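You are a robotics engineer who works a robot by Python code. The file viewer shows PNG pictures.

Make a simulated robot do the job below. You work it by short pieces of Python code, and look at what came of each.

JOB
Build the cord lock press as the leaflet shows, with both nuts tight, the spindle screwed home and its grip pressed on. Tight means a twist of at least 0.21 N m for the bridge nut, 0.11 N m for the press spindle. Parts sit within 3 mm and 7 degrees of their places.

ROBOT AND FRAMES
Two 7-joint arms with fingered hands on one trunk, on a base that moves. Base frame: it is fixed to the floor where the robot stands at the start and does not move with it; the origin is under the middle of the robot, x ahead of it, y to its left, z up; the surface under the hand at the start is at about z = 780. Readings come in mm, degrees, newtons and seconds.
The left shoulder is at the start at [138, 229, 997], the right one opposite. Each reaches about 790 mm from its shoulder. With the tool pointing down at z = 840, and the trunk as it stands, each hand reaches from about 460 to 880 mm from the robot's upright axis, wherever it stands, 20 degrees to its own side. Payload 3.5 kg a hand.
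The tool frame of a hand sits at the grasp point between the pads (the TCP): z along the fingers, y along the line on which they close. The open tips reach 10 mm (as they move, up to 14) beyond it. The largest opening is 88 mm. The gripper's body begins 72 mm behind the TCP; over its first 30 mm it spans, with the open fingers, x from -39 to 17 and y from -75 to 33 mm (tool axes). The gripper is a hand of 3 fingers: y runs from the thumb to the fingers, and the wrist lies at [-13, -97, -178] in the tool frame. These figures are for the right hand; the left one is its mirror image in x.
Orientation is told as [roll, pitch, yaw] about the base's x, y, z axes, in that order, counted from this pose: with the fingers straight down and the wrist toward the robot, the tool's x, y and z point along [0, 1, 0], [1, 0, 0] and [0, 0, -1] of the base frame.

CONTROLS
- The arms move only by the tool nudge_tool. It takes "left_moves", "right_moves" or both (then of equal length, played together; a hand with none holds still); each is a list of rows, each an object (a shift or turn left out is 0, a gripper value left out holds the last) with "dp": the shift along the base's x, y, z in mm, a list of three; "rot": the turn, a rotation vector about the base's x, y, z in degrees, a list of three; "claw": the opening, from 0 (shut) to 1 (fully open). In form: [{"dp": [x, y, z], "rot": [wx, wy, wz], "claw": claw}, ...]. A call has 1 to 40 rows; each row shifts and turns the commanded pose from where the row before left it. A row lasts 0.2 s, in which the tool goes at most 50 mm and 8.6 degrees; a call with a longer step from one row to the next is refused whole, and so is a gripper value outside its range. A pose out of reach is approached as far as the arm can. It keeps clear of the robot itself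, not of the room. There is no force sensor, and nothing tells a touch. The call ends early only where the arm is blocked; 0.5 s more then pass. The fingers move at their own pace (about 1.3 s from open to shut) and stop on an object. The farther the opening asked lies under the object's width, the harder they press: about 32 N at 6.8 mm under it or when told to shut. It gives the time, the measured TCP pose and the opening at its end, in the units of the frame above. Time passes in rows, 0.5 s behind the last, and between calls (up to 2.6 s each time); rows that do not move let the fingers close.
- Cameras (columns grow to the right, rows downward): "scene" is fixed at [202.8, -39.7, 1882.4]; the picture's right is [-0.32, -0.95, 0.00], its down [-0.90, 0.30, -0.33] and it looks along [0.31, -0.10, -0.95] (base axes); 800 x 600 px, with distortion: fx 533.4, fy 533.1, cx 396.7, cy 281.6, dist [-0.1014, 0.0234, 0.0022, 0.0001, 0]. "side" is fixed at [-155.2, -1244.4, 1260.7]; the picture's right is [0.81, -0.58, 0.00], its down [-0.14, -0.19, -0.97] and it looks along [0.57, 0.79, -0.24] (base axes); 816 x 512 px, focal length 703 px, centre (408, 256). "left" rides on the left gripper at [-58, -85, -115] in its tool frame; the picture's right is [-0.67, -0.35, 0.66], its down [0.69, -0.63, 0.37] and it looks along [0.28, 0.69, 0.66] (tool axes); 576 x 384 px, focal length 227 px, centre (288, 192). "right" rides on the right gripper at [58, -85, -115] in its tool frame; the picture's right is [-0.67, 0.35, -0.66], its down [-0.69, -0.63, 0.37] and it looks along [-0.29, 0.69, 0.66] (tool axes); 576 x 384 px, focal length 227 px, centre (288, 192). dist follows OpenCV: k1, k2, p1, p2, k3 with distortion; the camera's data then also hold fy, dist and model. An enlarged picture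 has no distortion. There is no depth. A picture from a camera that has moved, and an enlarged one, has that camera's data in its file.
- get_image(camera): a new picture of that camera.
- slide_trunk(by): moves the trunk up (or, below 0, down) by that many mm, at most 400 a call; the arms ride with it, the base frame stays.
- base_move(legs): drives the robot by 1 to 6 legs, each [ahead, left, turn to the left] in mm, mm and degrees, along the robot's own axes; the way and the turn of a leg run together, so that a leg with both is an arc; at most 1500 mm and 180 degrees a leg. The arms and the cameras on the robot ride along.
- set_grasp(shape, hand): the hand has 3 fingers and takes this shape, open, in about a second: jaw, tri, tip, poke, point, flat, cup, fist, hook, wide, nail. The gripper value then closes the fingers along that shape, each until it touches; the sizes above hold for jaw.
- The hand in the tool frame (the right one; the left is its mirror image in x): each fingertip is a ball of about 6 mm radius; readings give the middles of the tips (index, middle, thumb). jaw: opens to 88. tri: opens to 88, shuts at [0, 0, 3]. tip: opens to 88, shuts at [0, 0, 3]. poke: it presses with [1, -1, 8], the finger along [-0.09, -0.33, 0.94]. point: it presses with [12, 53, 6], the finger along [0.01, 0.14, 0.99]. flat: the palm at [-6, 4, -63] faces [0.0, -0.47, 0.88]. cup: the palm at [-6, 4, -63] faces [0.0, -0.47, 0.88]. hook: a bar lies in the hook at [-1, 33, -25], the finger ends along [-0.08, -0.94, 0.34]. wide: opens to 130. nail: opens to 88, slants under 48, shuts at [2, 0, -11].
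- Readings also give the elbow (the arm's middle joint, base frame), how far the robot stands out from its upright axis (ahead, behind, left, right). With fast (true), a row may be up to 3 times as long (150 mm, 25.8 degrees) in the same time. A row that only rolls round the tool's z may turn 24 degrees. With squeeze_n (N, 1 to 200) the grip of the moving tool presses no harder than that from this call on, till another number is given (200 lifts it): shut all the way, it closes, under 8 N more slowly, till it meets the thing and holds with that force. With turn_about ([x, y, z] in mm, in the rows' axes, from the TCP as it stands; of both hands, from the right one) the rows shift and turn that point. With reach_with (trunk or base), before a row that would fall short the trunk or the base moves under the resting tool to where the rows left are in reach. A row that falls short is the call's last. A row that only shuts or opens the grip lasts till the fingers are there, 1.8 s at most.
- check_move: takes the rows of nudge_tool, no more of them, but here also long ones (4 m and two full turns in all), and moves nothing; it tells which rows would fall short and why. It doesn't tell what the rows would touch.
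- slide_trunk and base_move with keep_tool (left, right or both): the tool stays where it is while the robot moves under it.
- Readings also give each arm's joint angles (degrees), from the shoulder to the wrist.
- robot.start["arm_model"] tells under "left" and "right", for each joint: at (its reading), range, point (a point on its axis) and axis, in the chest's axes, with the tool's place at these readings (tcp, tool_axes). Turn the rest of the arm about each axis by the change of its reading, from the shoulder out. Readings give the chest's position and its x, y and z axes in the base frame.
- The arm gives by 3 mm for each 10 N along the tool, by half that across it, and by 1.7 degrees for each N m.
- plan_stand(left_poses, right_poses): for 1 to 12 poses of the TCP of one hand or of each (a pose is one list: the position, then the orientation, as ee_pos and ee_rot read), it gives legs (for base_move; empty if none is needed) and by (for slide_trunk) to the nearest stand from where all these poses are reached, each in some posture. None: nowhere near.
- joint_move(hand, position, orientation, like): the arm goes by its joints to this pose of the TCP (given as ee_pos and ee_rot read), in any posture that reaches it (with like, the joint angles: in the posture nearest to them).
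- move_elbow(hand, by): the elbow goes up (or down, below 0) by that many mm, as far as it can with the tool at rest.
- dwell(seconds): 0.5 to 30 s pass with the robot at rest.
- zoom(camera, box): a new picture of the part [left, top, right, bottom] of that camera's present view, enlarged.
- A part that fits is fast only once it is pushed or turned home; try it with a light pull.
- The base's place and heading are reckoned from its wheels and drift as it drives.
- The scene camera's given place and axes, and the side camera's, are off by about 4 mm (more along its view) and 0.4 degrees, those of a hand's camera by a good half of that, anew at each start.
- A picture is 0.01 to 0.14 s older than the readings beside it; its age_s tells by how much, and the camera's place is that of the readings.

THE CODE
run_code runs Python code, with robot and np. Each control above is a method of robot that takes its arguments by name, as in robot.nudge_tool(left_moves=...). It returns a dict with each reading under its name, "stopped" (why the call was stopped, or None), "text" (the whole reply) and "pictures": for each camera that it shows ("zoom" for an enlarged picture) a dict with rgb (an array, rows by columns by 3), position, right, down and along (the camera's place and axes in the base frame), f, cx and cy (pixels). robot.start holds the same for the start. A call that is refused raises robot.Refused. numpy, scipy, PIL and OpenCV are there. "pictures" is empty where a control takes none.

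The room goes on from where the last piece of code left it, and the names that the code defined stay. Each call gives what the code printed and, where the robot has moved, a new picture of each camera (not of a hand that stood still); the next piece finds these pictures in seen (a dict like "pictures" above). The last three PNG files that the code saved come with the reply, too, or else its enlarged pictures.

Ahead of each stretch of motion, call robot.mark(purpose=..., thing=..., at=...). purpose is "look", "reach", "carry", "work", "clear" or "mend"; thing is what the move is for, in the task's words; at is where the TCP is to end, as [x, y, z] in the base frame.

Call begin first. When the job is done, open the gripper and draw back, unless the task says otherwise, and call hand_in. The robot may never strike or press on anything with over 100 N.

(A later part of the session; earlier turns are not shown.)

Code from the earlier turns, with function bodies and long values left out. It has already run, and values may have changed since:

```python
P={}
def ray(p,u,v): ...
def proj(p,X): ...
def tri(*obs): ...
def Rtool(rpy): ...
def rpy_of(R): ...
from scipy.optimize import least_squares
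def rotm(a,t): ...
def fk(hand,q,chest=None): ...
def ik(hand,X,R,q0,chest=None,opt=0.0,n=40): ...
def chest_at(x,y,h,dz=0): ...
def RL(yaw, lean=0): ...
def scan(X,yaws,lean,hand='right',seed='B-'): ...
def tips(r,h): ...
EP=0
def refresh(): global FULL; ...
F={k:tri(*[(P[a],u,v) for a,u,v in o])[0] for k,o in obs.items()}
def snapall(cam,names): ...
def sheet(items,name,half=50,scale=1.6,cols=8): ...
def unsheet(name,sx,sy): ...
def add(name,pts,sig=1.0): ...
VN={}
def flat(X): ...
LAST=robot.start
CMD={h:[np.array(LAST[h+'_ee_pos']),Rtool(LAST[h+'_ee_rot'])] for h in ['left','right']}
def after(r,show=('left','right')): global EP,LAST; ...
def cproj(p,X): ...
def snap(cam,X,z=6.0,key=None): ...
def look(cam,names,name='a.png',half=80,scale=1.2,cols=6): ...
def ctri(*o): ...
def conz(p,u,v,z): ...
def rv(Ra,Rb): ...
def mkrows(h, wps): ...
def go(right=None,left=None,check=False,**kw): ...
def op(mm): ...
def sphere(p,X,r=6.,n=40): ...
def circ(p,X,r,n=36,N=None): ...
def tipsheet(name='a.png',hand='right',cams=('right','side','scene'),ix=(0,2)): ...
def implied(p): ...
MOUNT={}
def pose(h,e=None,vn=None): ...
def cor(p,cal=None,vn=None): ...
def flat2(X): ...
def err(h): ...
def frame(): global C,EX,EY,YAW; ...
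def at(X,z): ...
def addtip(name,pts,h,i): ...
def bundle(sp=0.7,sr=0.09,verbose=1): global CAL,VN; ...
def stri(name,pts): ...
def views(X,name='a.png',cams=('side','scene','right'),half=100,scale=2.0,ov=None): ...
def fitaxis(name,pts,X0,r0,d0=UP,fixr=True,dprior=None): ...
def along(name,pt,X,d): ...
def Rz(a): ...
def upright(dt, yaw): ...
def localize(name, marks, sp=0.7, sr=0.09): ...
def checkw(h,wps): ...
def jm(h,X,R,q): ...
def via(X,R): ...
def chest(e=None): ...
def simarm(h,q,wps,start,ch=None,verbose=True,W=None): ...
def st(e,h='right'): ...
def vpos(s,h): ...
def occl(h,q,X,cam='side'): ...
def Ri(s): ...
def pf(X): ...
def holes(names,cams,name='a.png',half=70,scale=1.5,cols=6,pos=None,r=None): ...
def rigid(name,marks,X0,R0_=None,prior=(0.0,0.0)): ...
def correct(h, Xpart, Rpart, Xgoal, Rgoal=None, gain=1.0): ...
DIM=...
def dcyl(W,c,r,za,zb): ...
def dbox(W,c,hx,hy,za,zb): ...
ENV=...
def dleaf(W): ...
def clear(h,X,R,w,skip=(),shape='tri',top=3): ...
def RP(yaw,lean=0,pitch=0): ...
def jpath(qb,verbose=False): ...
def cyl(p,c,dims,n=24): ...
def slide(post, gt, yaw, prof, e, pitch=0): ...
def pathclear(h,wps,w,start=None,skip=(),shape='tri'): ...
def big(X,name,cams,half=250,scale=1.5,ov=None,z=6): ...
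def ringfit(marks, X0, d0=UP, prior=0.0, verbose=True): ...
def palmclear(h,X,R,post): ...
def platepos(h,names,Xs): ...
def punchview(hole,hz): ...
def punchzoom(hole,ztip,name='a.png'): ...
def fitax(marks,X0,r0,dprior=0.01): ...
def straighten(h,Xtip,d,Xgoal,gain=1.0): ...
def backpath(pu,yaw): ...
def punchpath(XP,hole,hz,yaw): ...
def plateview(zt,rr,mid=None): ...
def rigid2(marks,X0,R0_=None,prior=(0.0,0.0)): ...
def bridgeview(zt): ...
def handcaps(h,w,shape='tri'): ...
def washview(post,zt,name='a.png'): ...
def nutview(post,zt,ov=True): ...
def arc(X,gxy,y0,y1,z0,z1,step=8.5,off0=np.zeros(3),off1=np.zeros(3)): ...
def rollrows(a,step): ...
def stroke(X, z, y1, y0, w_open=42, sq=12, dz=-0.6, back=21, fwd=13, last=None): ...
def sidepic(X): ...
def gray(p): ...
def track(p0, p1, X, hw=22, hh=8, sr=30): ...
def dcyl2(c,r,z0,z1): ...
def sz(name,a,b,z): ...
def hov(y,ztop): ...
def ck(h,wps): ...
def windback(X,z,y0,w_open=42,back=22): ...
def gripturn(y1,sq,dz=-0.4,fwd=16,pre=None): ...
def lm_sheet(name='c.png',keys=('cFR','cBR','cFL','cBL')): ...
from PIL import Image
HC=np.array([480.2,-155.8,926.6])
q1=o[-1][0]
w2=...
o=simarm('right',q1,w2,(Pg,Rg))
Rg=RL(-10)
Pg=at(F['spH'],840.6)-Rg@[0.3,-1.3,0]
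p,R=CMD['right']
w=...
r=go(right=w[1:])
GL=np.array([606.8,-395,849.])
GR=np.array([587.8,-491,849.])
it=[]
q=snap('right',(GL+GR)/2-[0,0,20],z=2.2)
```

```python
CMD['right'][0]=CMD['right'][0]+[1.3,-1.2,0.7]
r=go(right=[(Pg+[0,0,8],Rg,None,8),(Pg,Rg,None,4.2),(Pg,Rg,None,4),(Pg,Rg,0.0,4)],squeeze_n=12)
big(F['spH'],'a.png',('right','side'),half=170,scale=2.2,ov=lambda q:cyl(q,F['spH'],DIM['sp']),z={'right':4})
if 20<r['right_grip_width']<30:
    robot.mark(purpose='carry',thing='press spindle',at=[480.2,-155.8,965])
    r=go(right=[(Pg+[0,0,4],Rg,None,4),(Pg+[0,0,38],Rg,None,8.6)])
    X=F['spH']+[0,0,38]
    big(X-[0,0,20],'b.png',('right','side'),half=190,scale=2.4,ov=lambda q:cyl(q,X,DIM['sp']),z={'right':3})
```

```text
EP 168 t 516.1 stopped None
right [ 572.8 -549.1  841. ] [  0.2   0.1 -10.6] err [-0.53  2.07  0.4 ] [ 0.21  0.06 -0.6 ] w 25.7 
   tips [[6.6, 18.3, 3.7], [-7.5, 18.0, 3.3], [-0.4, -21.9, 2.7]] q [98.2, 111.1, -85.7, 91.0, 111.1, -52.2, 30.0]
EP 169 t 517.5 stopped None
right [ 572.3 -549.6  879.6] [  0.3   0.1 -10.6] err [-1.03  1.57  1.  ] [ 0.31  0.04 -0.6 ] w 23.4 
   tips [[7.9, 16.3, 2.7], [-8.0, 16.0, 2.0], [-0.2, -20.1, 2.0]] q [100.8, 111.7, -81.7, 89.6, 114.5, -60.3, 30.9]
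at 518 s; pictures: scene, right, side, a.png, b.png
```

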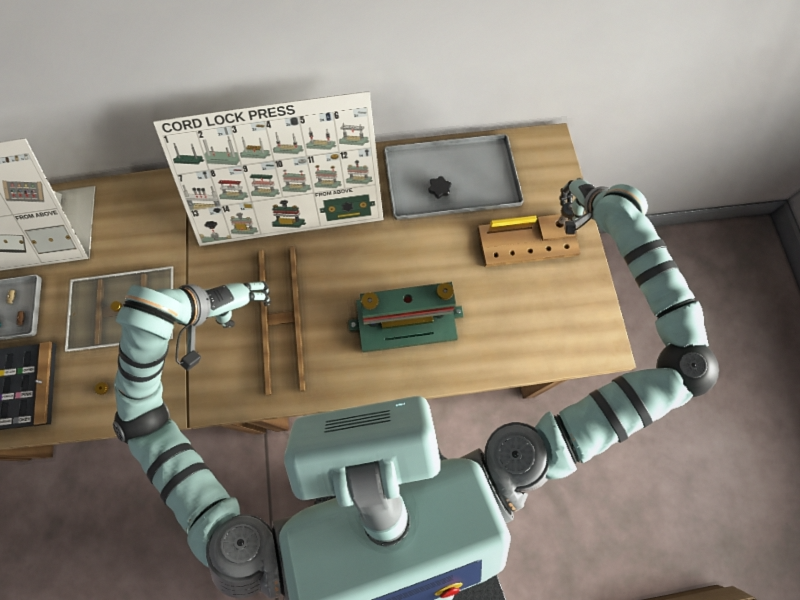

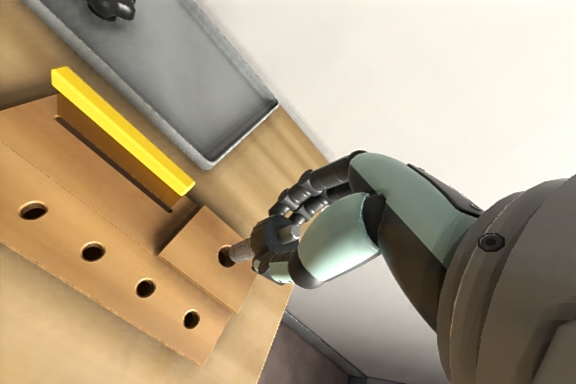

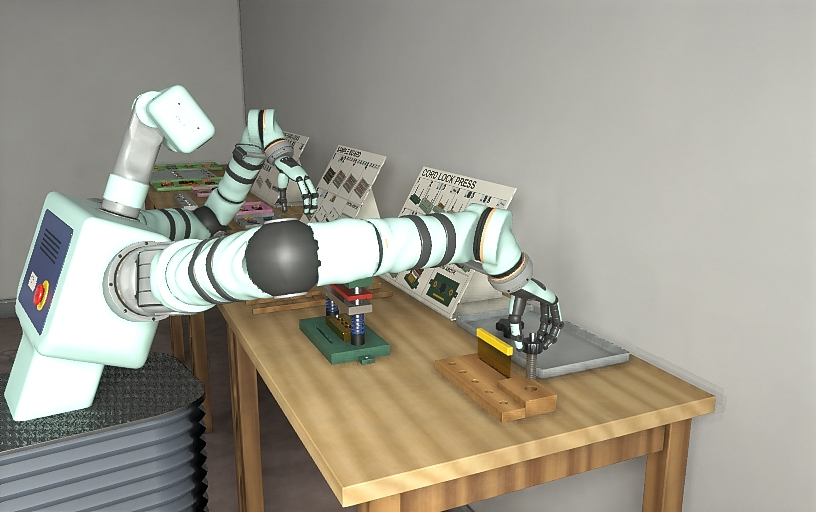

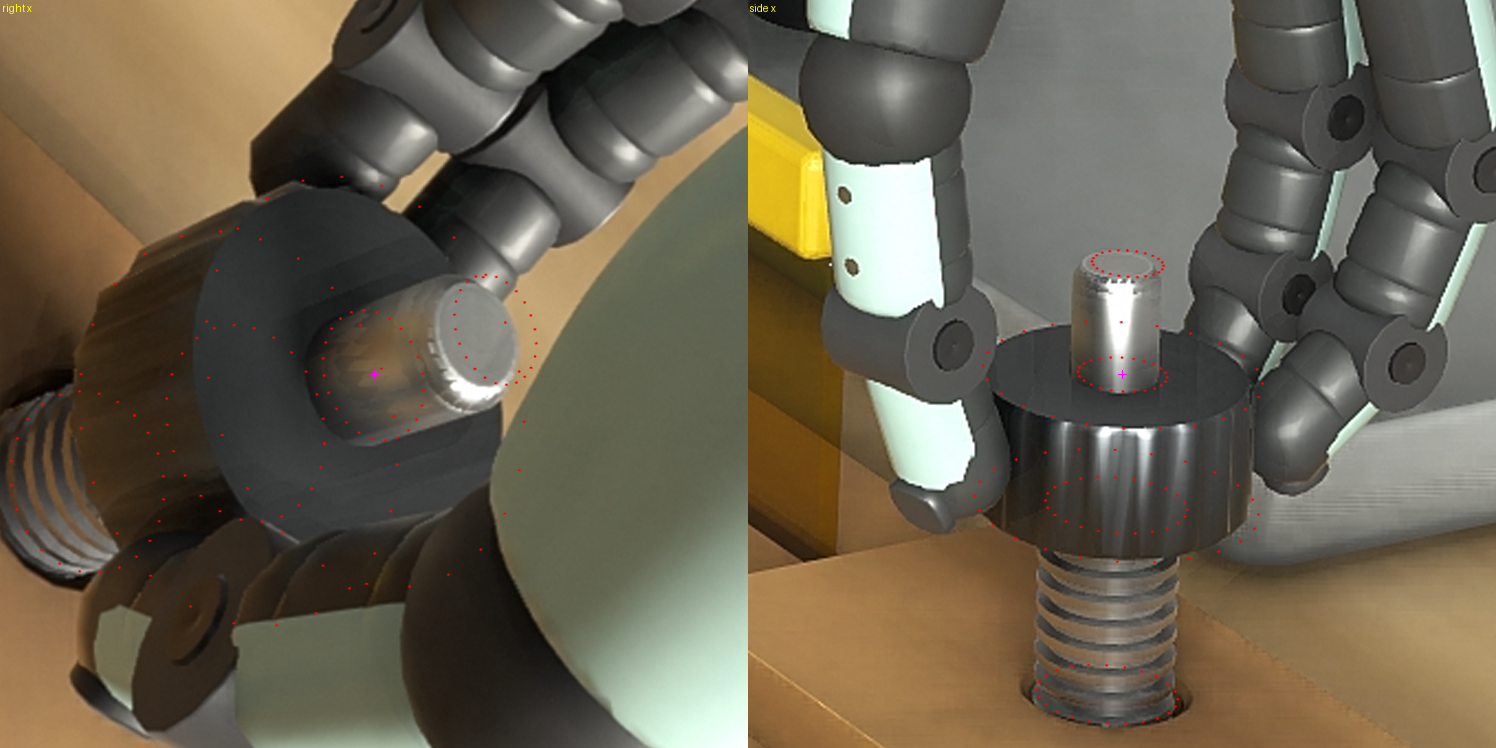

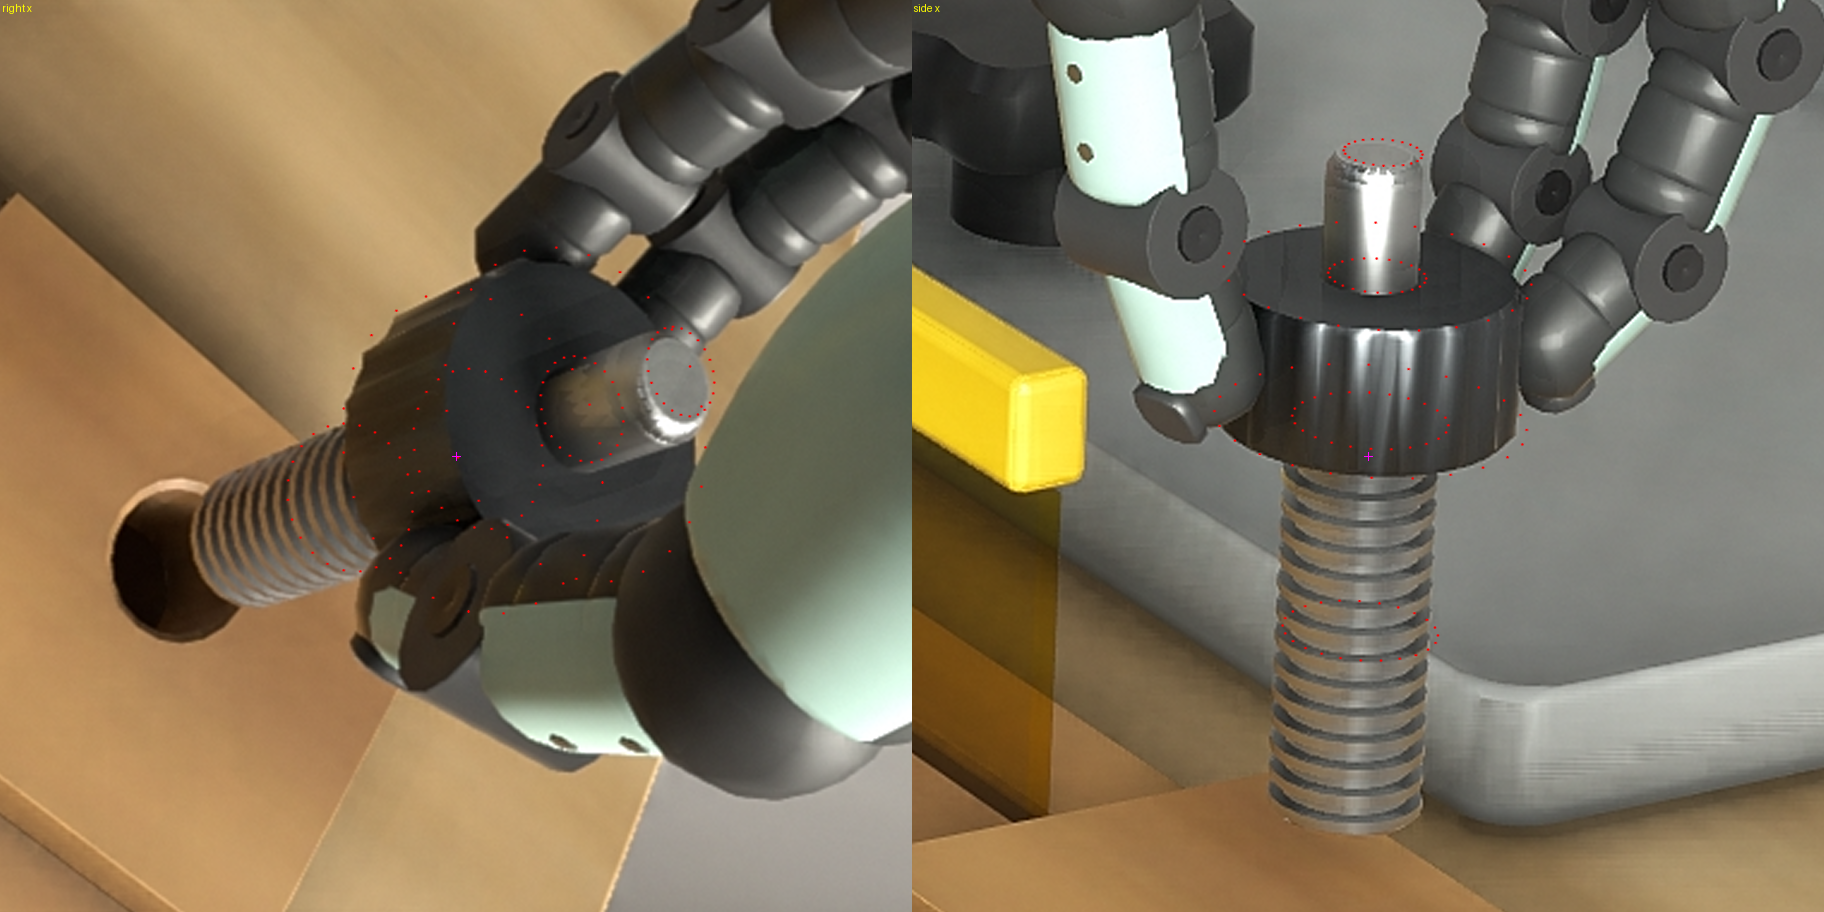

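```python
mk=[('b.png',677,378,13.5,0),('b.png',1376,156,13.5,0)]+[('b.png',a,b,0,15.5) for a,b in [(1378,328),(1300,319),(1470,315),(1517,285),(1290,232),(1460,238),(445,400),(462,312),(530,262),(600,278),(470,490),(690,445)]]
Xs,ds=ringfit(mk,F['spH']+[0,0,38])
X2,d2=fitax([('b.png',1281,480),('b.png',1437,490),('b.png',1269,790),('b.png',1423,800),('b.png',335,430),('b.png',222,478),('b.png',360,577),('b.png',275,603),('b.png',1325,200),('b.png',1421,205)][:8],at(Xs,Xs[2]-40),8.1)
cp,cR=pose('right',EP)
print('head top in tool',cR.T@(Xs-cp),'dir',cR.T@ds,cR.T@d2)
q_,u,v,_=unsheet('b.png',1348,835);O,D=ray(cor(q_),u,v)
# front point of the tip ring
ax=X2;t=((ax-O)@np.r_[D[:2],0])/(D[:2]@D[:2]);Pm=O+D*(t-7.6/np.linalg.norm(D[:2]));print('tip z',Pm[2],'length',Xs[2]-Pm[2])
Ls=Xs[2]-Pm[2];tip=X2+d2*(Pm[2]-X2[2])/d2[2];print('tip in tool',cR.T@(tip-cp),'axis head->tip',cR.T@(Xs-tip)/Ls)
q_,u,v,_=unsheet('b.png',1048,379);print(conz(q_,u,v,849))
```

```text
X [ 570.79 -550.46  883.71] d [ 0.026 -0.002  1.   ] tilt 1.5 res [ 0.09  0.06 -0.12 -0.37 -0.01  0.22 -0.72 -0.11 -0.48  0.65 -0.26 -0.16 -0.14 -0.18 -0.36 -0.81]
axis off [ 0.35 -0.11  0.  ] d [-0.008  0.     1.   ] tilt 0.4 r 7.9 res [ 0.1   0.09  0.07  0.05 -0.07 -0.09 -0.08 -0.08]
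head top in tool [-1.101 -1.334 -4.109] dir [ 0.009  0.024 -1.   ] [ 0.004 -0.009 -1.   ]
tip z 824.6747898988339 length 59.03083989641709
tip in tool [-1.43  -0.723 54.92 ] axis head->tip [ 0.006 -0.01  -1.   ]
[ 586.609 -488.646  849.   ]
at 518 s; pictures: none, as the robot has not moved
```

```python
GT=np.array([-0.5,-1.0,55.5])
def hv(y,ztip): return at(HC,ztip)-RL(y)@GT
p,R=CMD['right'];y0=90
w=[(p+[-3,6,40],R,None,22),((556,-430,975),RL(22),None,45),((528,-225,1003),RL(72),None,45),(hv(y0,940),RL(y0),None,28),(hv(y0,929.3),RL(y0),None,5.5),(hv(y0,929.3),RL(y0),None,5)]
print(ck('right',w+[(hv(y0,912),RL(y0)),(hv(30,910),RL(30)),(hv(-32,908),RL(-32)),(hv(30,905),RL(30)),(hv(102,905),RL(102))]))
o=simarm('right',LAST['right_joint angles'],w,st(EP,'right'))
pathclear('right',w,24,skip=('spin',))
# tip clearance
pp,RR=p,R
for wp in w[:4]:
    X=np.array(wp[0],float);S=np.array([pp+(X-pp)*s+[0,0,-55] for s in np.linspace(0,1,30)])
    print(sorted((round(float(f(S).min())-8,1),n) for n,f in ENV.items() if n!='spin')[:2]);pp=X
```

```text
every row is in reach
[ 570. -545.  919.] [104. 112. -78.  88. 117. -69.  33.] e0 m35 [ 184. -521. 1066.] 1064
[ 556. -430.  975.] [112. 109. -72.  95. 136. -81.  15.] e0 m28 [ 195. -517. 1072.] 1067
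[ 528. -225. 1003.] [118.  89. -66. 100. 157. -92.  -2.] e0 m7 [ 290. -480. 1080.] 1072
[ 480. -155.  996.] [119.  83. -64. 107. 161. -90.  -6.] e0 m3 [ 316. -461. 1082.] 1081
[ 480. -155.  985.] [117.  84. -64. 109. 160. -89.  -8.] e0 m4 [ 315. -464. 1078.] 1078
[ 480. -155.  985.] [117.  84. -64. 109. 160. -89.  -8.] e0 m4 [ 315. -464. 1078.] 1078
   [ 570. -545.  919.] (54.8, 'guard', np.float64(0.17))
   [ 556. -430.  975.] (72.9, 'guard', np.float64(0.1))
   [ 528. -225. 1003.] (62.2, 'nR', np.float64(1.0))
   [ 480. -155.  996.] (47.4, 'nR', np.float64(0.64))
   [ 480. -155.  985.] (43.9, 'nL', np.float64(1.0))
   [ 480. -155.  985.] (43.9, 'nL', np.float64(1.0))
[(18.6, 'rack'), (34.6, 'table')]
[(31.3, 'guard'), (58.6, 'rack')]
[(36.0, 'bridge'), (38.5, 'nR')]
[(5.9, 'bridge'), (27.3, 'nR')]
at 518 s; pictures: scene, side
```

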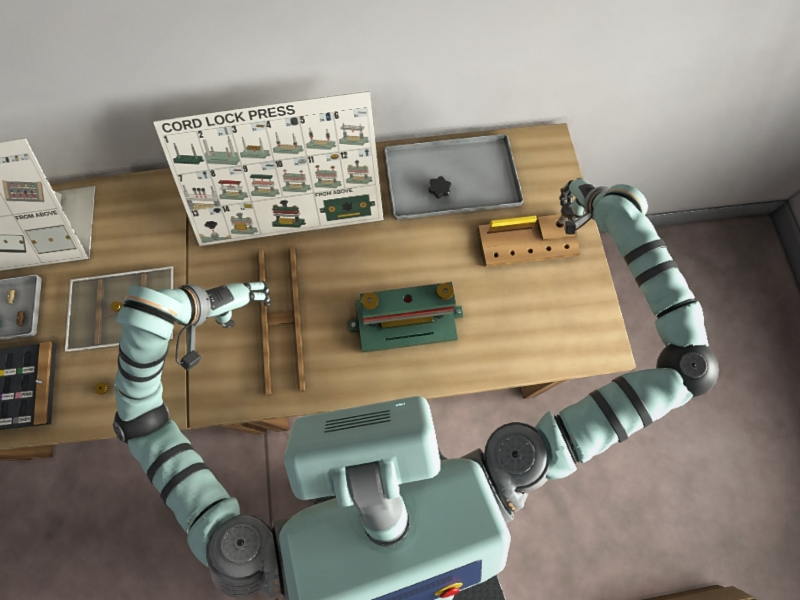

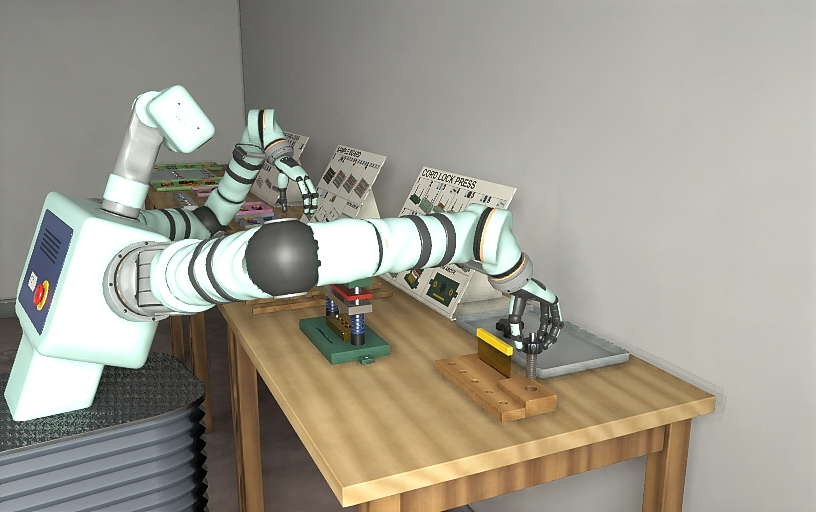

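```python
del ENV['spin']
r=go(right=w)
def spview(ztip,name='a.png'):
    X=at(HC,ztip);it=[]
    for c,z in (('right',4),('left',5),('scene',6),('side',6)):
        q=snap(c,X+[0,0,14],z=z)
        if q is None: continue
        it.append((q,cproj(q,X+[0,0,14]),c,[circ(q,HC,8.6),circ(q,X,8)]))
    sheet(it,name,half=150,scale=3,cols=2)
spview(929.3)
```

```text
EP 170 t 521.6 stopped None
right [ 479.8 -153.   984.8] [ 0.4 -0.1 89.6] err [0.1 1.8 0. ] [ 0.1  0.4 -0.4] w 21.9 
   tips [[6.5, 16.0, 4.3], [-8.0, 17.0, 3.9], [0.3, -21.5, 3.2]] q [119.8, 84.3, -67.8, 109.1, 160.3, -86.9, -8.7]
at 522 s; pictures: scene, right, side, a.png
```

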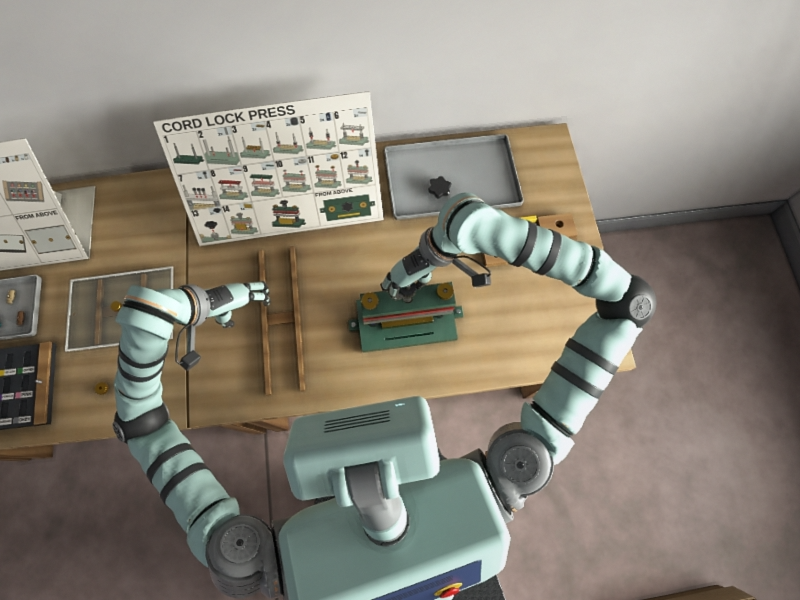

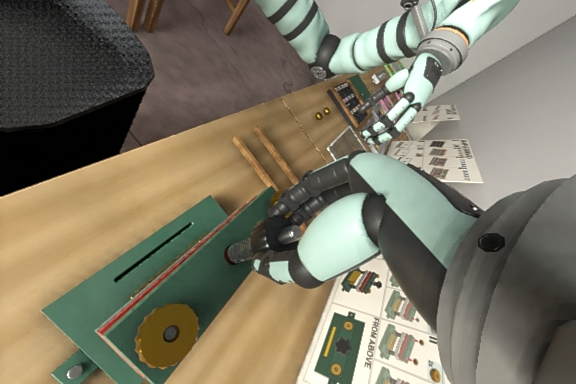

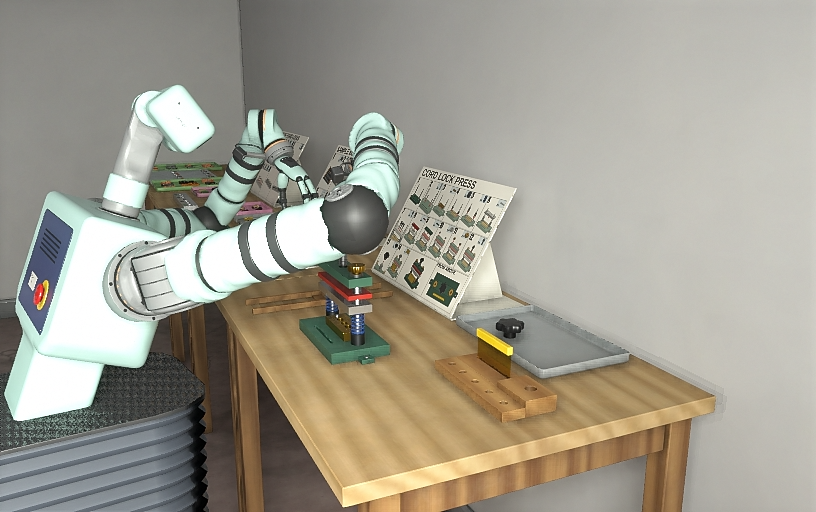

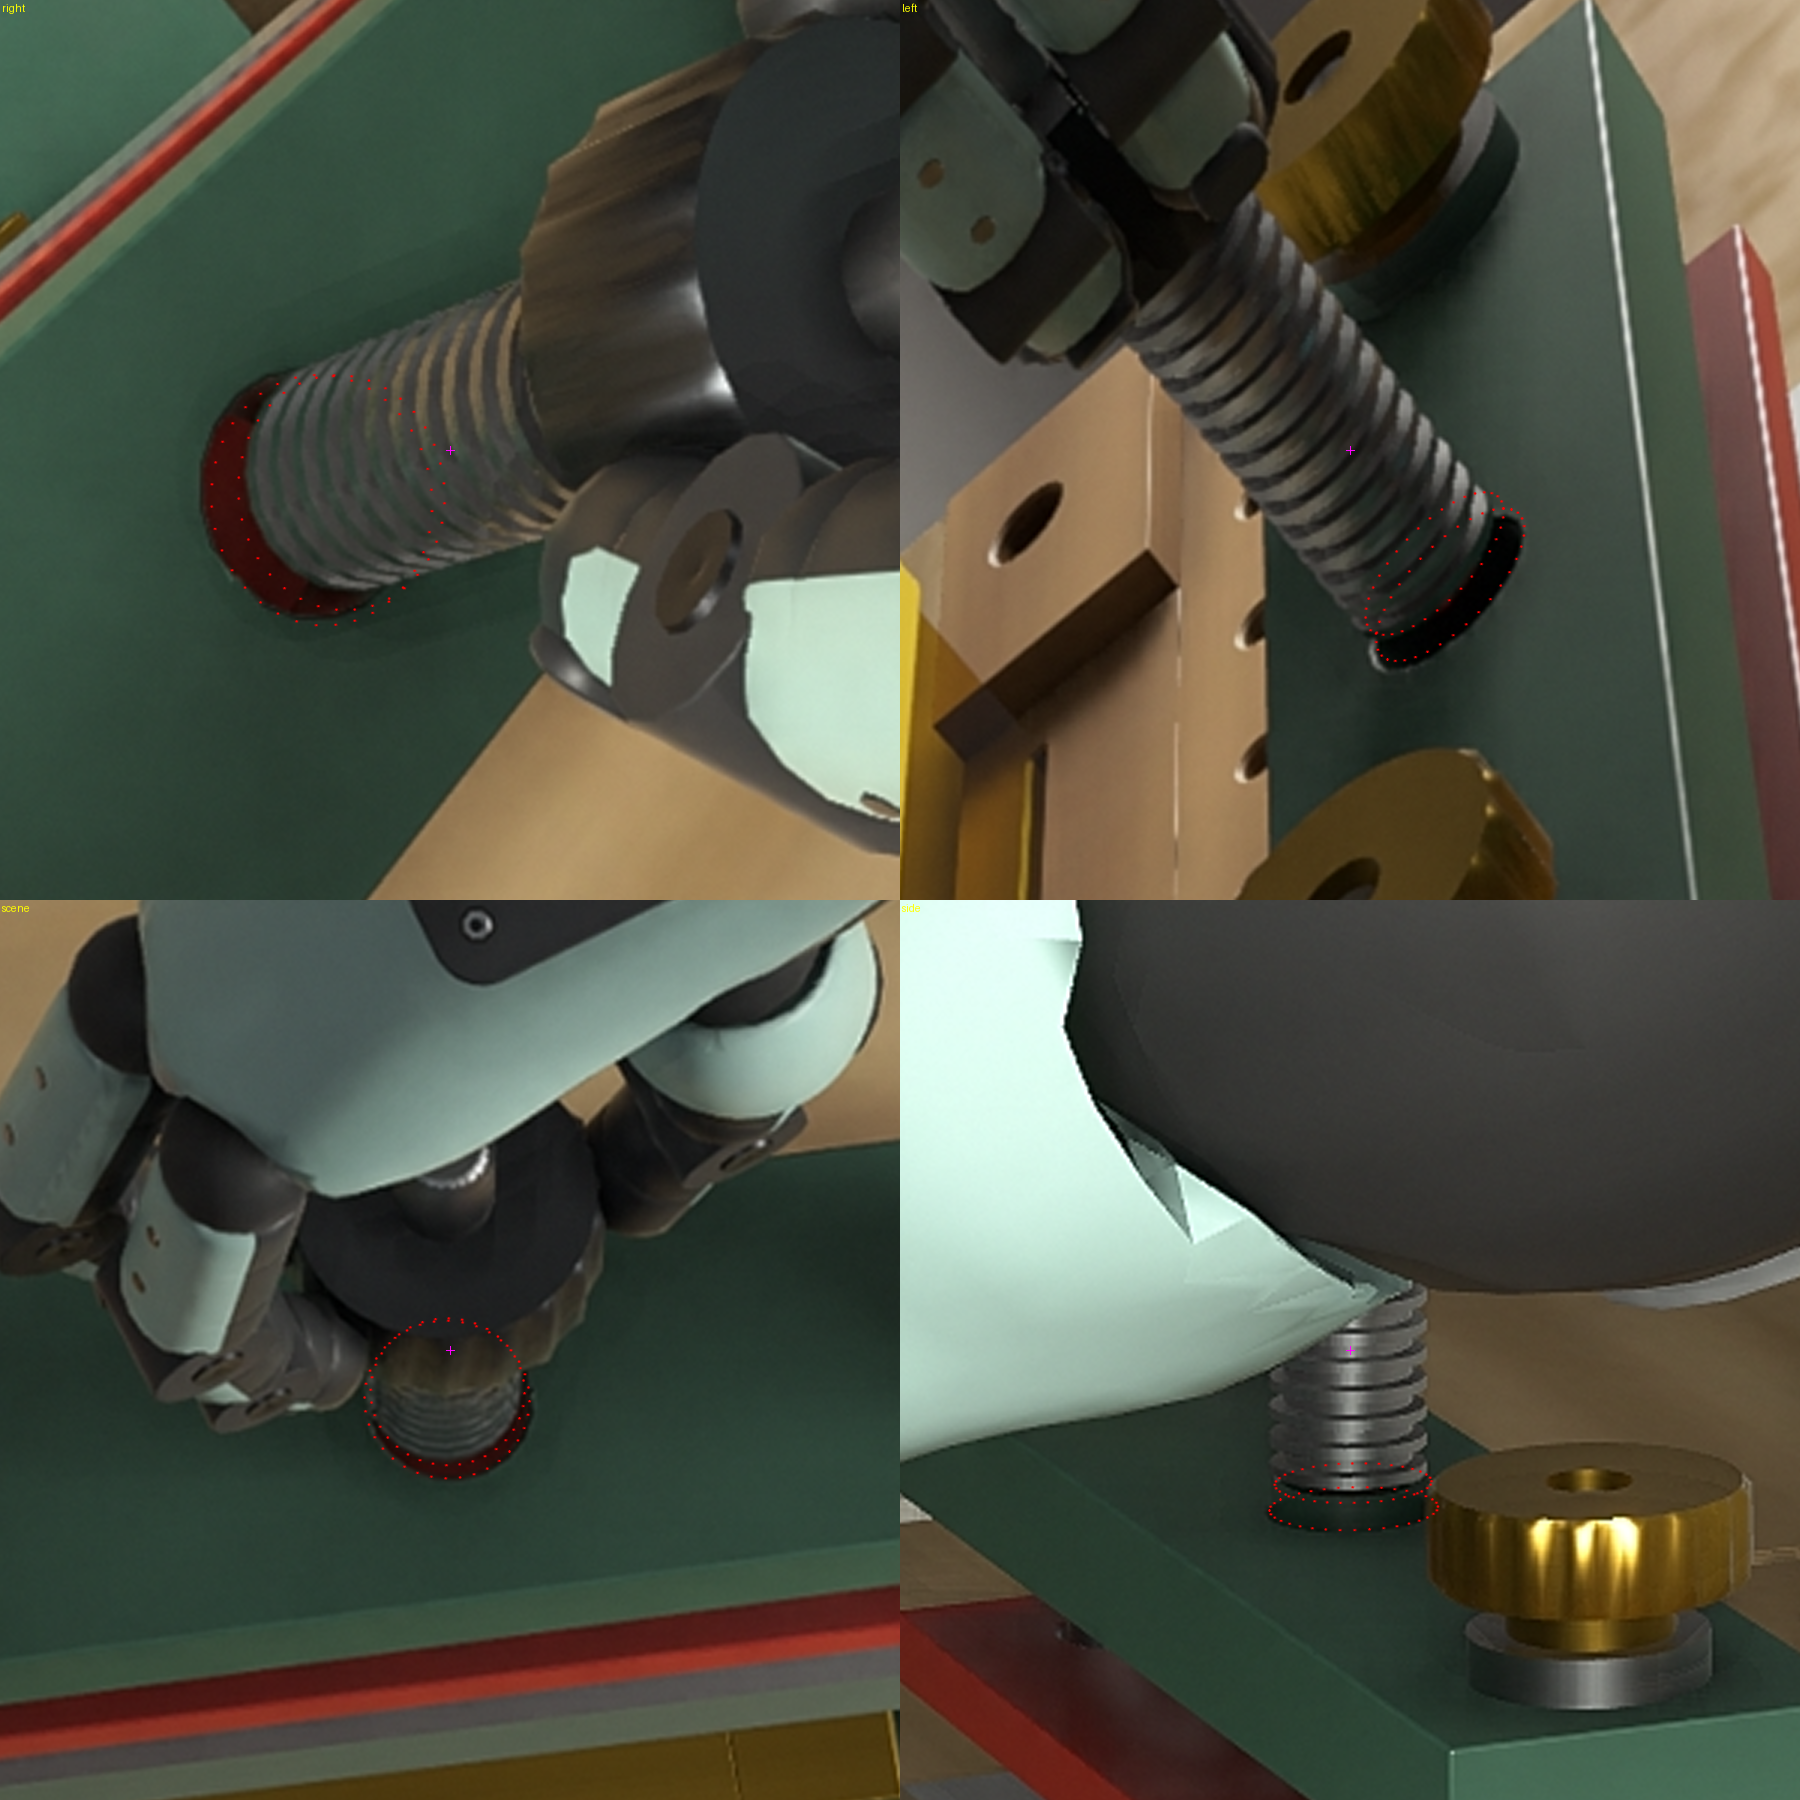

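```python
Xh_,_=ringfit([('a.png',a,b,0,8.6) for a,b in [(368,1420),(450,1480),(533,1400),(395,1460),(510,1458),(1267,1512),(1350,1531),(1300,1527),(1410,1524)]],HC,prior=100)
# hand cameras: shift so that the hole's ring fits
def locring(name,pts,X,r,sp=1.5,sr=0.15):
    o=[unsheet(name,a,b)[:3] for a,b in pts];key=(o[0][0]['cam'],o[0][0]['ep']);t=np.linspace(0,2*np.pi,720);ring=X+r*np.c_[np.cos(t),np.sin(t),0*t]
    def f(x):
        out=[]
        for p,u,v in o:
            q=proj(cor(p,None,{key:x}),ring);k=np.linalg.norm(q-[u,v],axis=1).argmin();tg=q[(k+1)%719]-q[k-1 if k else 718];tg/=np.linalg.norm(tg);out.append(np.cross(tg,np.array([u,v])-q[k]))
        return np.r_[out,x[:3]/sp,x[3:]/sr]
    s=least_squares(f,np.zeros(6));VN[key]=s.x;print('loc',key,s.x.round(2),s.fun[:-6].round(1))
HC2=at(Xh_,926.6)
locring('a.png',[(200,490),(215,420),(270,374),(225,570),(290,614),(345,617)],HC2,8.6)
locring('a.png',[(1374,655),(1393,669),(1450,643),(1505,583),(1523,535),(1505,515)],HC2,8.6)
Xa,da=fitax([('a.png',1270,1400),('a.png',1270,1475),('a.png',1427,1300),('a.png',1427,1470),('a.png',372,1400),('a.png',524,1385),('a.png',300,369),('a.png',510,286),('a.png',370,585),('a.png',545,540),('a.png',1137,342),('a.png',1358,625),('a.png',1262,207),('a.png',1484,492)],at(HC2,930.3),8.0)
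print(HC2,Xa-HC2)
```

```text
X [ 479.8  -156.03  926.57] d [ 0. -0.  1.] tilt 0.0 res [ 0.18 -0.07  0.06 -0.02  0.12 -0.02  0.01 -0.06  0.04]
loc ('right', 170) [ 0.69  0.08 -0.43  0.   -0.    0.  ] [-0.2  0.9  0.2 -0.1 -0.5  1.1]
loc ('left', 170) [-0.74 -0.44  0.29 -0.02  0.01 -0.03] [ 0.4  0.3 -0.  -0.   0.3  0.3]
axis off [-0.01  0.46  0.  ] d [ 0.028 -0.005  1.   ] tilt 1.6 r 7.82 res [ 0.16  0.13  0.12  0.25 -0.07  0.11  0.02  0.09 -0.21  0.01 -0.38  0.19 -0.41 -0.03]
[ 479.799 -156.035  926.6  ] [-0.012  0.462  3.7  ]
at 522 s; pictures: none, as the robot has not moved
```

```python
p,R=CMD['right'];S_a=sidepic(at(HC,935));zc0=p[2]
p1=p+[-0.1,-0.45,-2];p2=p+[-0.45,-0.4,-14]
r=go(right=[(p1,R,None,2.1),(p2,R,None,2.1),(p2,R,None,2)])
def headview(zh,name='a.png'):
    X=at(HC2,zh);it=[]
    for c,z in (('right',3),('left',4),('side',6)):
        q=snap(c,X-[0,0,18],z=z)
        if q is None: continue
        it.append((q,cproj(q,X-[0,0,18]),c,[circ(q,HC2,8.6)]+cyl(q,X,[(0,15.5),(13.5,3.8),(-16,15.8)])))
    sheet(it,name,half=150,scale=2.1,cols=3)
headview(930.3+59.3-14)
```

```text
EP 171 t 523.7 stopped None
right [ 479.3 -154.   974.7] [ 0.2 -0.3 89.6] err [0.05 1.2  3.9 ] [ 0.3  0.2 -0.4] w 22.6 
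   tips [[6.4, 14.7, 3.1], [-8.2, 15.5, 3.9], [0.3, -21.5, 3.2]] q [122.6, 85.5, -71.8, 110.3, 160.2, -84.5, -10.8]
at 524 s; pictures: scene, right, side, a.png
```

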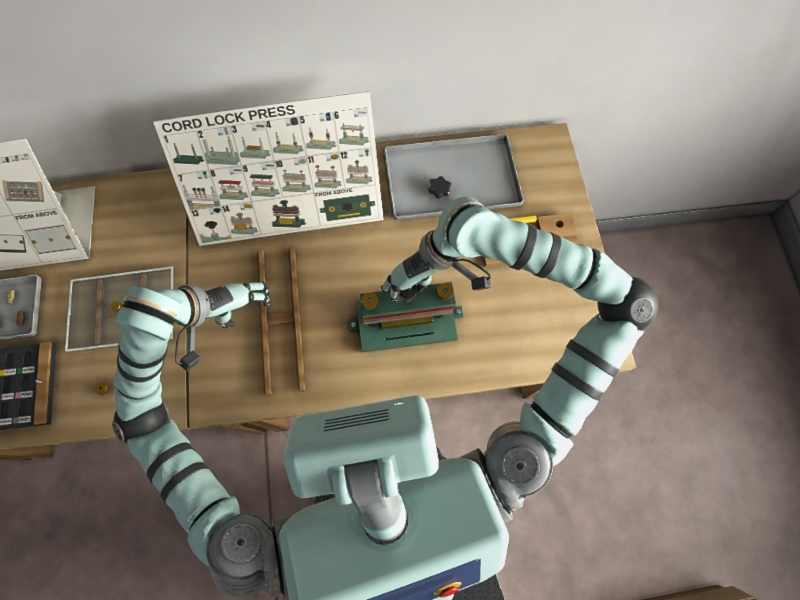

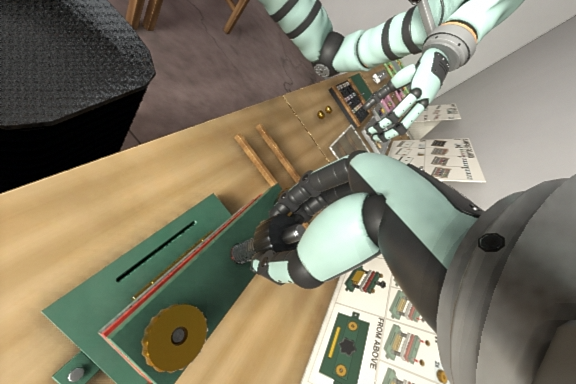

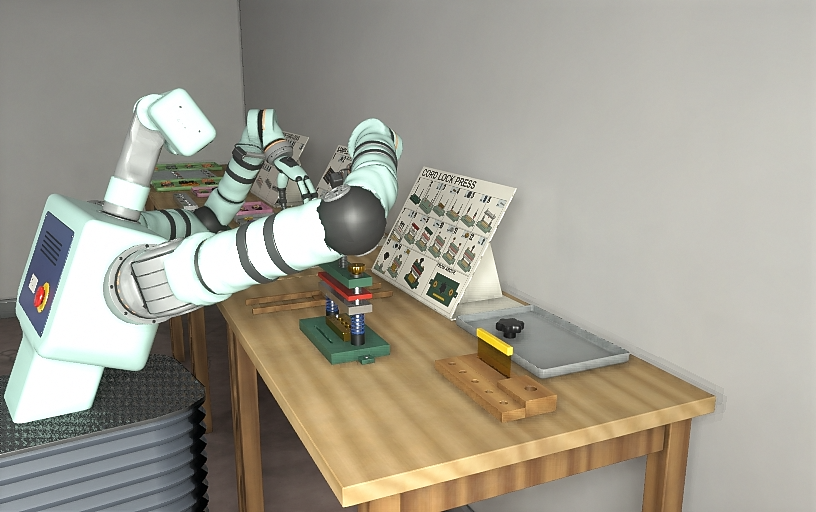

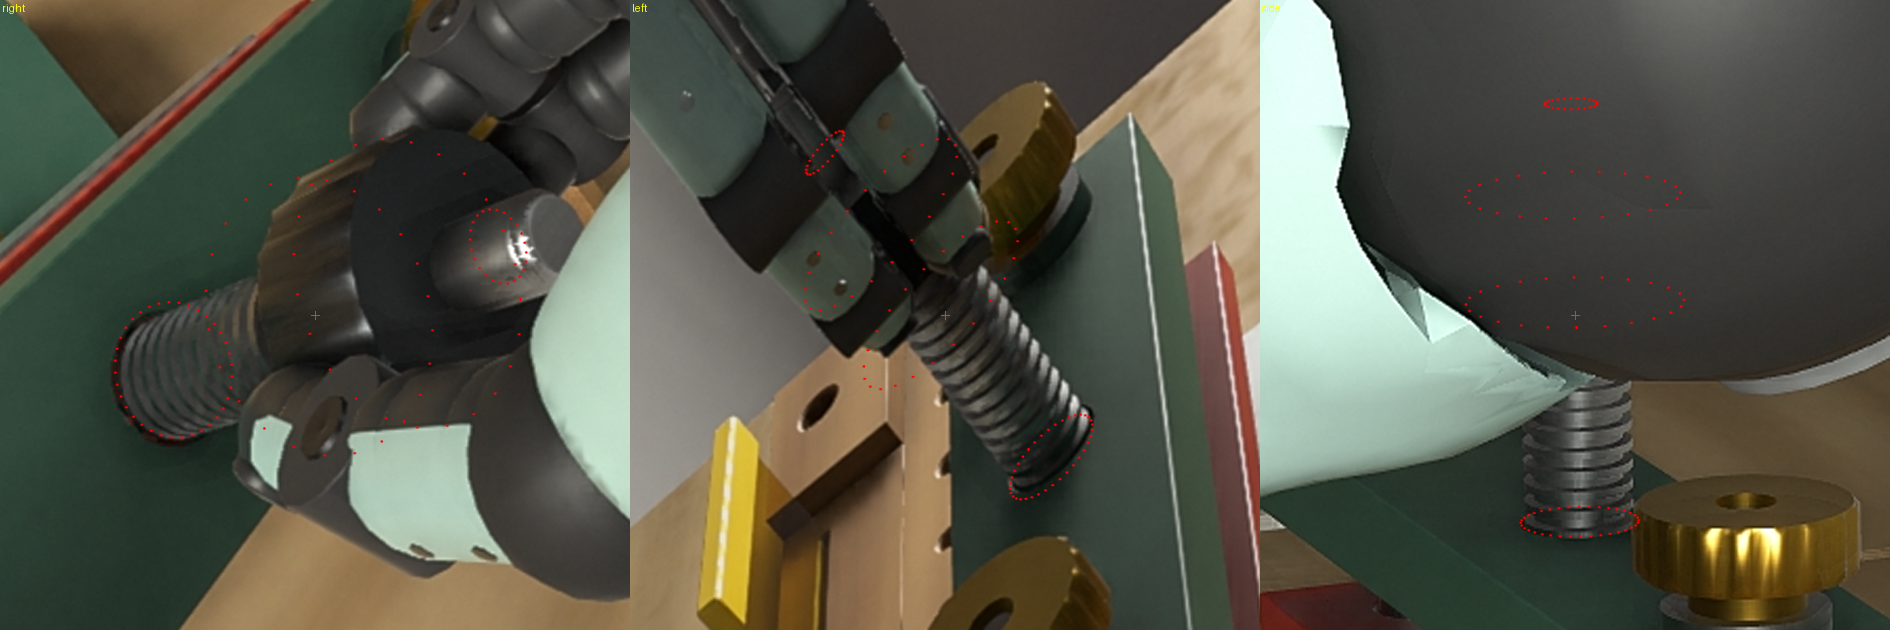

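```python
locring('a.png',[(112,372),(125,322),(160,302),(125,420),(165,445),(200,438)],HC2,8.6)
locring('a.png',[(1008,482),(1020,494),(1050,478),(1085,440),(1093,415),(1085,405)],HC2,8.6)
Xa,da=fitax([('a.png',1524,440),('a.png',1524,520),('a.png',1631,395),('a.png',1633,510),('a.png',160,307),('a.png',245,278),('a.png',195,438),('a.png',235,422),('a.png',912,342),('a.png',1010,470),('a.png',985,268),('a.png',1084,404)],at(HC2,926.6),7.85)
Xs,ds=ringfit([('a.png',a,b,0,15.5) for a,b in [(351,240),(365,175),(410,135),(445,130),(490,146),(360,300),(385,350)]]+[('a.png',560,232,13.5,0)],at(HC2,980),d0=da,prior=20)
cp,cR=pose('right',EP);print(Xa-HC2,cR.T@(Xs-cp))
```

```text
loc ('right', 171) [ 0.62  1.57 -1.39  0.01 -0.01  0.  ] [-1.1  1.3  2.   0.7  1.2  1.4]
loc ('left', 171) [ 0.55 -0.04 -0.81  0.04 -0.02  0.03] [ 0.8  1.2 -0.4  0.1  0.7  1. ]
axis off [-0.66 -1.    0.  ] d [ 0.008 -0.017  1.   ] tilt 1.1 r 7.88 res [ 0.03  0.1  -0.23  0.01  0.39 -0.19  0.49 -0.06 -0.17 -0.02 -0.2  -0.14]
X [ 483.41 -152.11  978.91] d [0.001 0.001 1.   ] tilt 0.1 res [ 0.09  0.19 -0.11 -0.17 -0.22  0.06 -0.15 -0.28  0.28]
[-0.664 -1.     0.   ] [-3.467  0.369 -5.61 ]
at 524 s; pictures: none, as the robot has not moved
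```

```python
p,R=CMD['right'];g=(-0.3,-1.0)
off0=p-(at(HC2,p[2])-R@[g[0],g[1],0]);print(off0)
w=arc(HC2,g,90,-32,972.4,971.6,off0=off0,off1=off0*0.5)
robot.mark(purpose='work',thing='press spindle',at=[float(a) for a in w[-1][0]])
r=go(right=w)
XC0=at(HC2,958);SC=[sidepic(XC0)]
headview(981.3)
```

```text
[-0.249 -0.165  0.   ]
EP 172 t 527.1 stopped None
right [ 482.  -154.3  973.3] [  0.2  -0.2 -32.3] err [1.32 2.09 1.7 ] [ 0.06 -0.28 -0.3 ] w 24.5 
   tips [[8.7, 16.5, 2.6], [-6.9, 18.8, 4.0], [-0.6, -19.5, 1.7]] q [158.6, 70.4, -101.8, 126.6, 134.2, -114.4, 150.9]
at 527 s; pictures: scene, right, side, a.png
```

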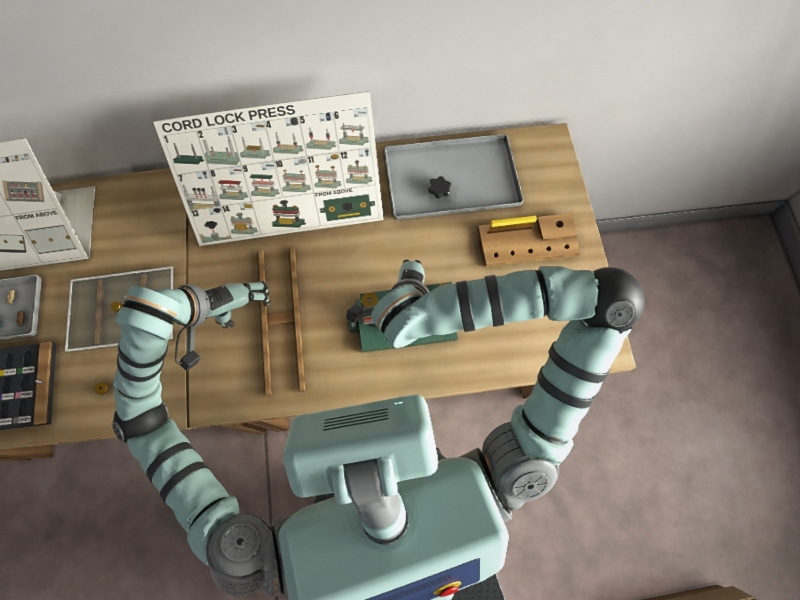

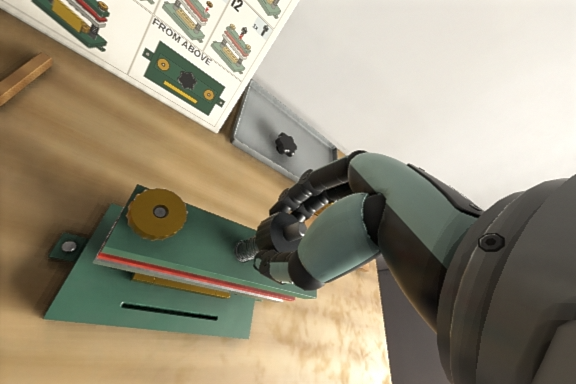

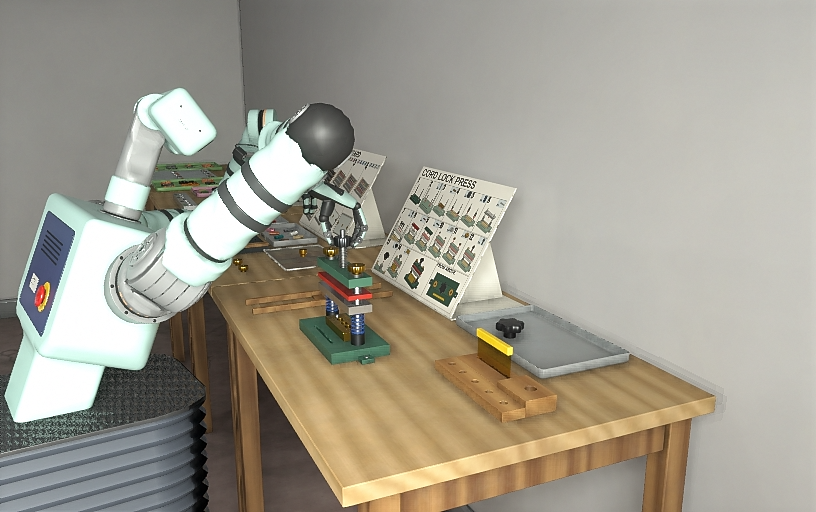

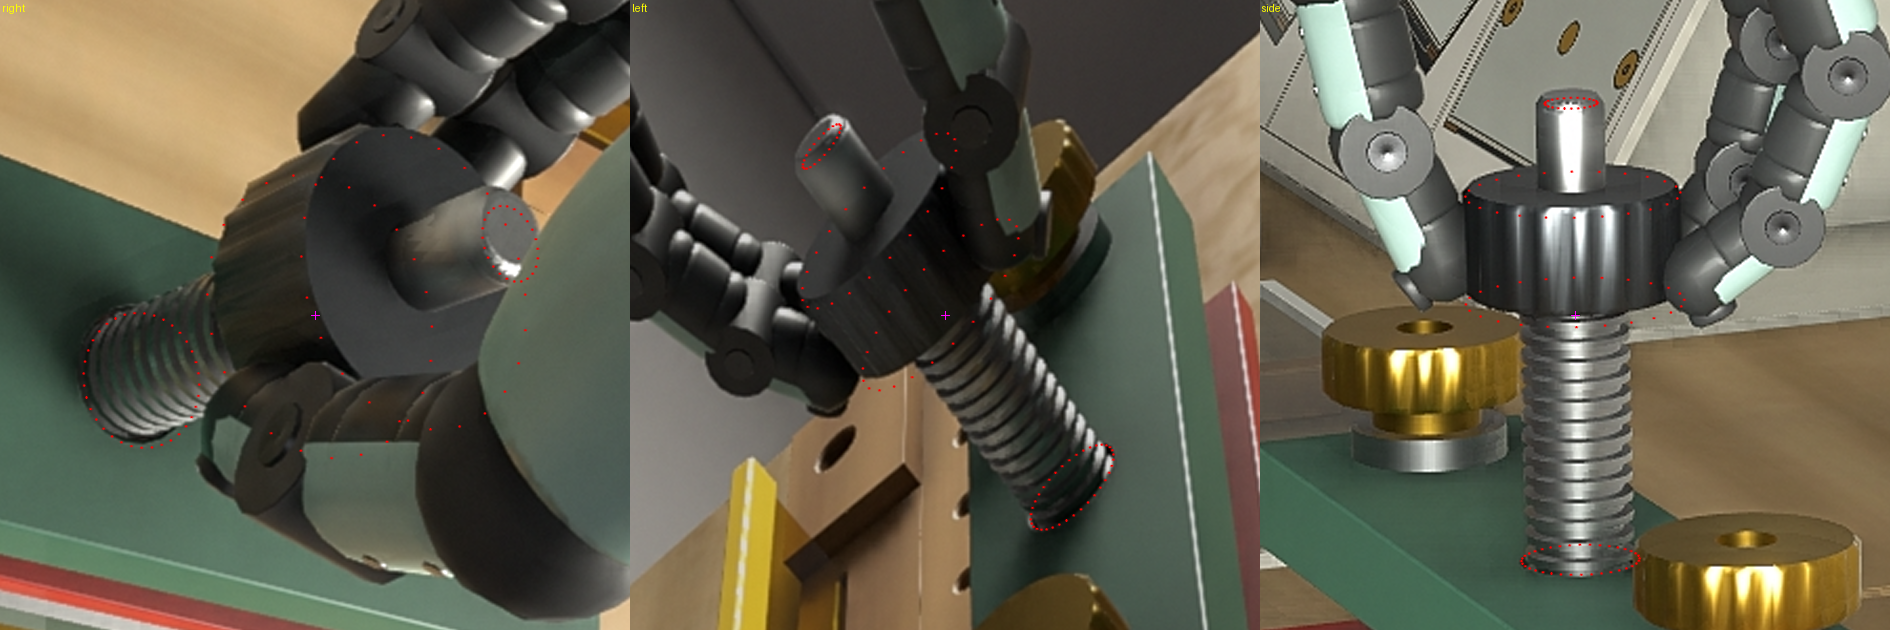

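```python
def intool(name,a,b,zt=None,xy=None):
    q,u,v,_=unsheet(name,a,b);O,D=ray(cor(q),u,v);cp,cR=pose(q['cam'],q['ep']);Ot=cR.T@(O-cp);Dt=cR.T@D
    if zt is not None: return Ot+Dt*(zt-Ot[2])/Dt[2]
    t=((np.array(xy)-Ot[:2])@Dt[:2])/(Dt[:2]@Dt[:2]);return Ot+Dt*t
print('now pin top in tool',intool('a.png',508,222,xy=(0,-1)))
Xs2,ds2=ringfit([('a.png',a,b,0,15.5) for a,b in [(306,240),(320,172),(365,130),(400,127),(445,146),(315,305),(345,362)]]+[('a.png',508,222,13.5,0)],at(HC2,982),prior=20)
cp,cR=pose('right',EP);print(cR.T@(Xs2-cp))
q,u,v,_=unsheet('a.png',1571,95);O,D=ray(cor(q),u,v);t=((HC2[:2]-O[:2])@D[:2])/(D[:2]@D[:2]);print('pin top by side',O+D*t)
# earlier in-hand fit, pushed along its ray to the same axis
cp1,cR1=pose('right',171);Ot=MOUNT['right'][0];A=np.array([-3.467,0.369,-5.61]);B=cR.T@(Xs2-cp)
for V in (A,B):
    Dt=V-Ot;t=((np.array([0,-1.])-Ot[:2])@Dt[:2])/(Dt[:2]@Dt[:2]);print(Ot+Dt*t)
```

```text
now pin top in tool [ -0.043  -1.03  -23.629]
X [ 482.   -158.07  979.2 ] d [0.014 0.002 1.   ] tilt 0.8 res [-0.25 -0.22 -0.07 -0.06 -0.14  0.15  0.34 -0.04  0.62]
[-3.167  2.033 -5.909]
pin top by side [ 479.871 -156.077  995.881]
[-1.635 -2.177 -8.788]
[ -0.693  -1.487 -10.209]
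at 527 s; pictures: none, as the robot has not moved
```

```python
XhC=at(HC2,993)
p,R=CMD['right']
r=go(right=[(p+[0,0,3.6],R,None,1.9)])
SC.append(sidepic(XC0));print(track(SC[0],SC[-1],XhC,hw=18,hh=12))
it=[(s,cproj(s,XC0),str(i),[]) for i,s in enumerate(SC)][-2:]
sheet(it,'a.png',half=150,scale=2.6,cols=3)
```

```text
EP 173 t 527.7 stopped None
right [ 480.5 -154.   974.6] [  0.2  -0.1 -32.4] err [-0.18  2.39 -0.6 ] [ 0.12 -0.19 -0.4 ] w 24.6 
   tips [[8.7, 16.5, 2.6], [-6.9, 18.8, 4.0], [-0.6, -19.5, 1.7]] q [158.9, 70.3, -101.9, 126.4, 134.6, -114.5, 150.9]
(np.float64(-0.0), 0.9976378679275513)
at 528 s; pictures: scene, side, a.png
```

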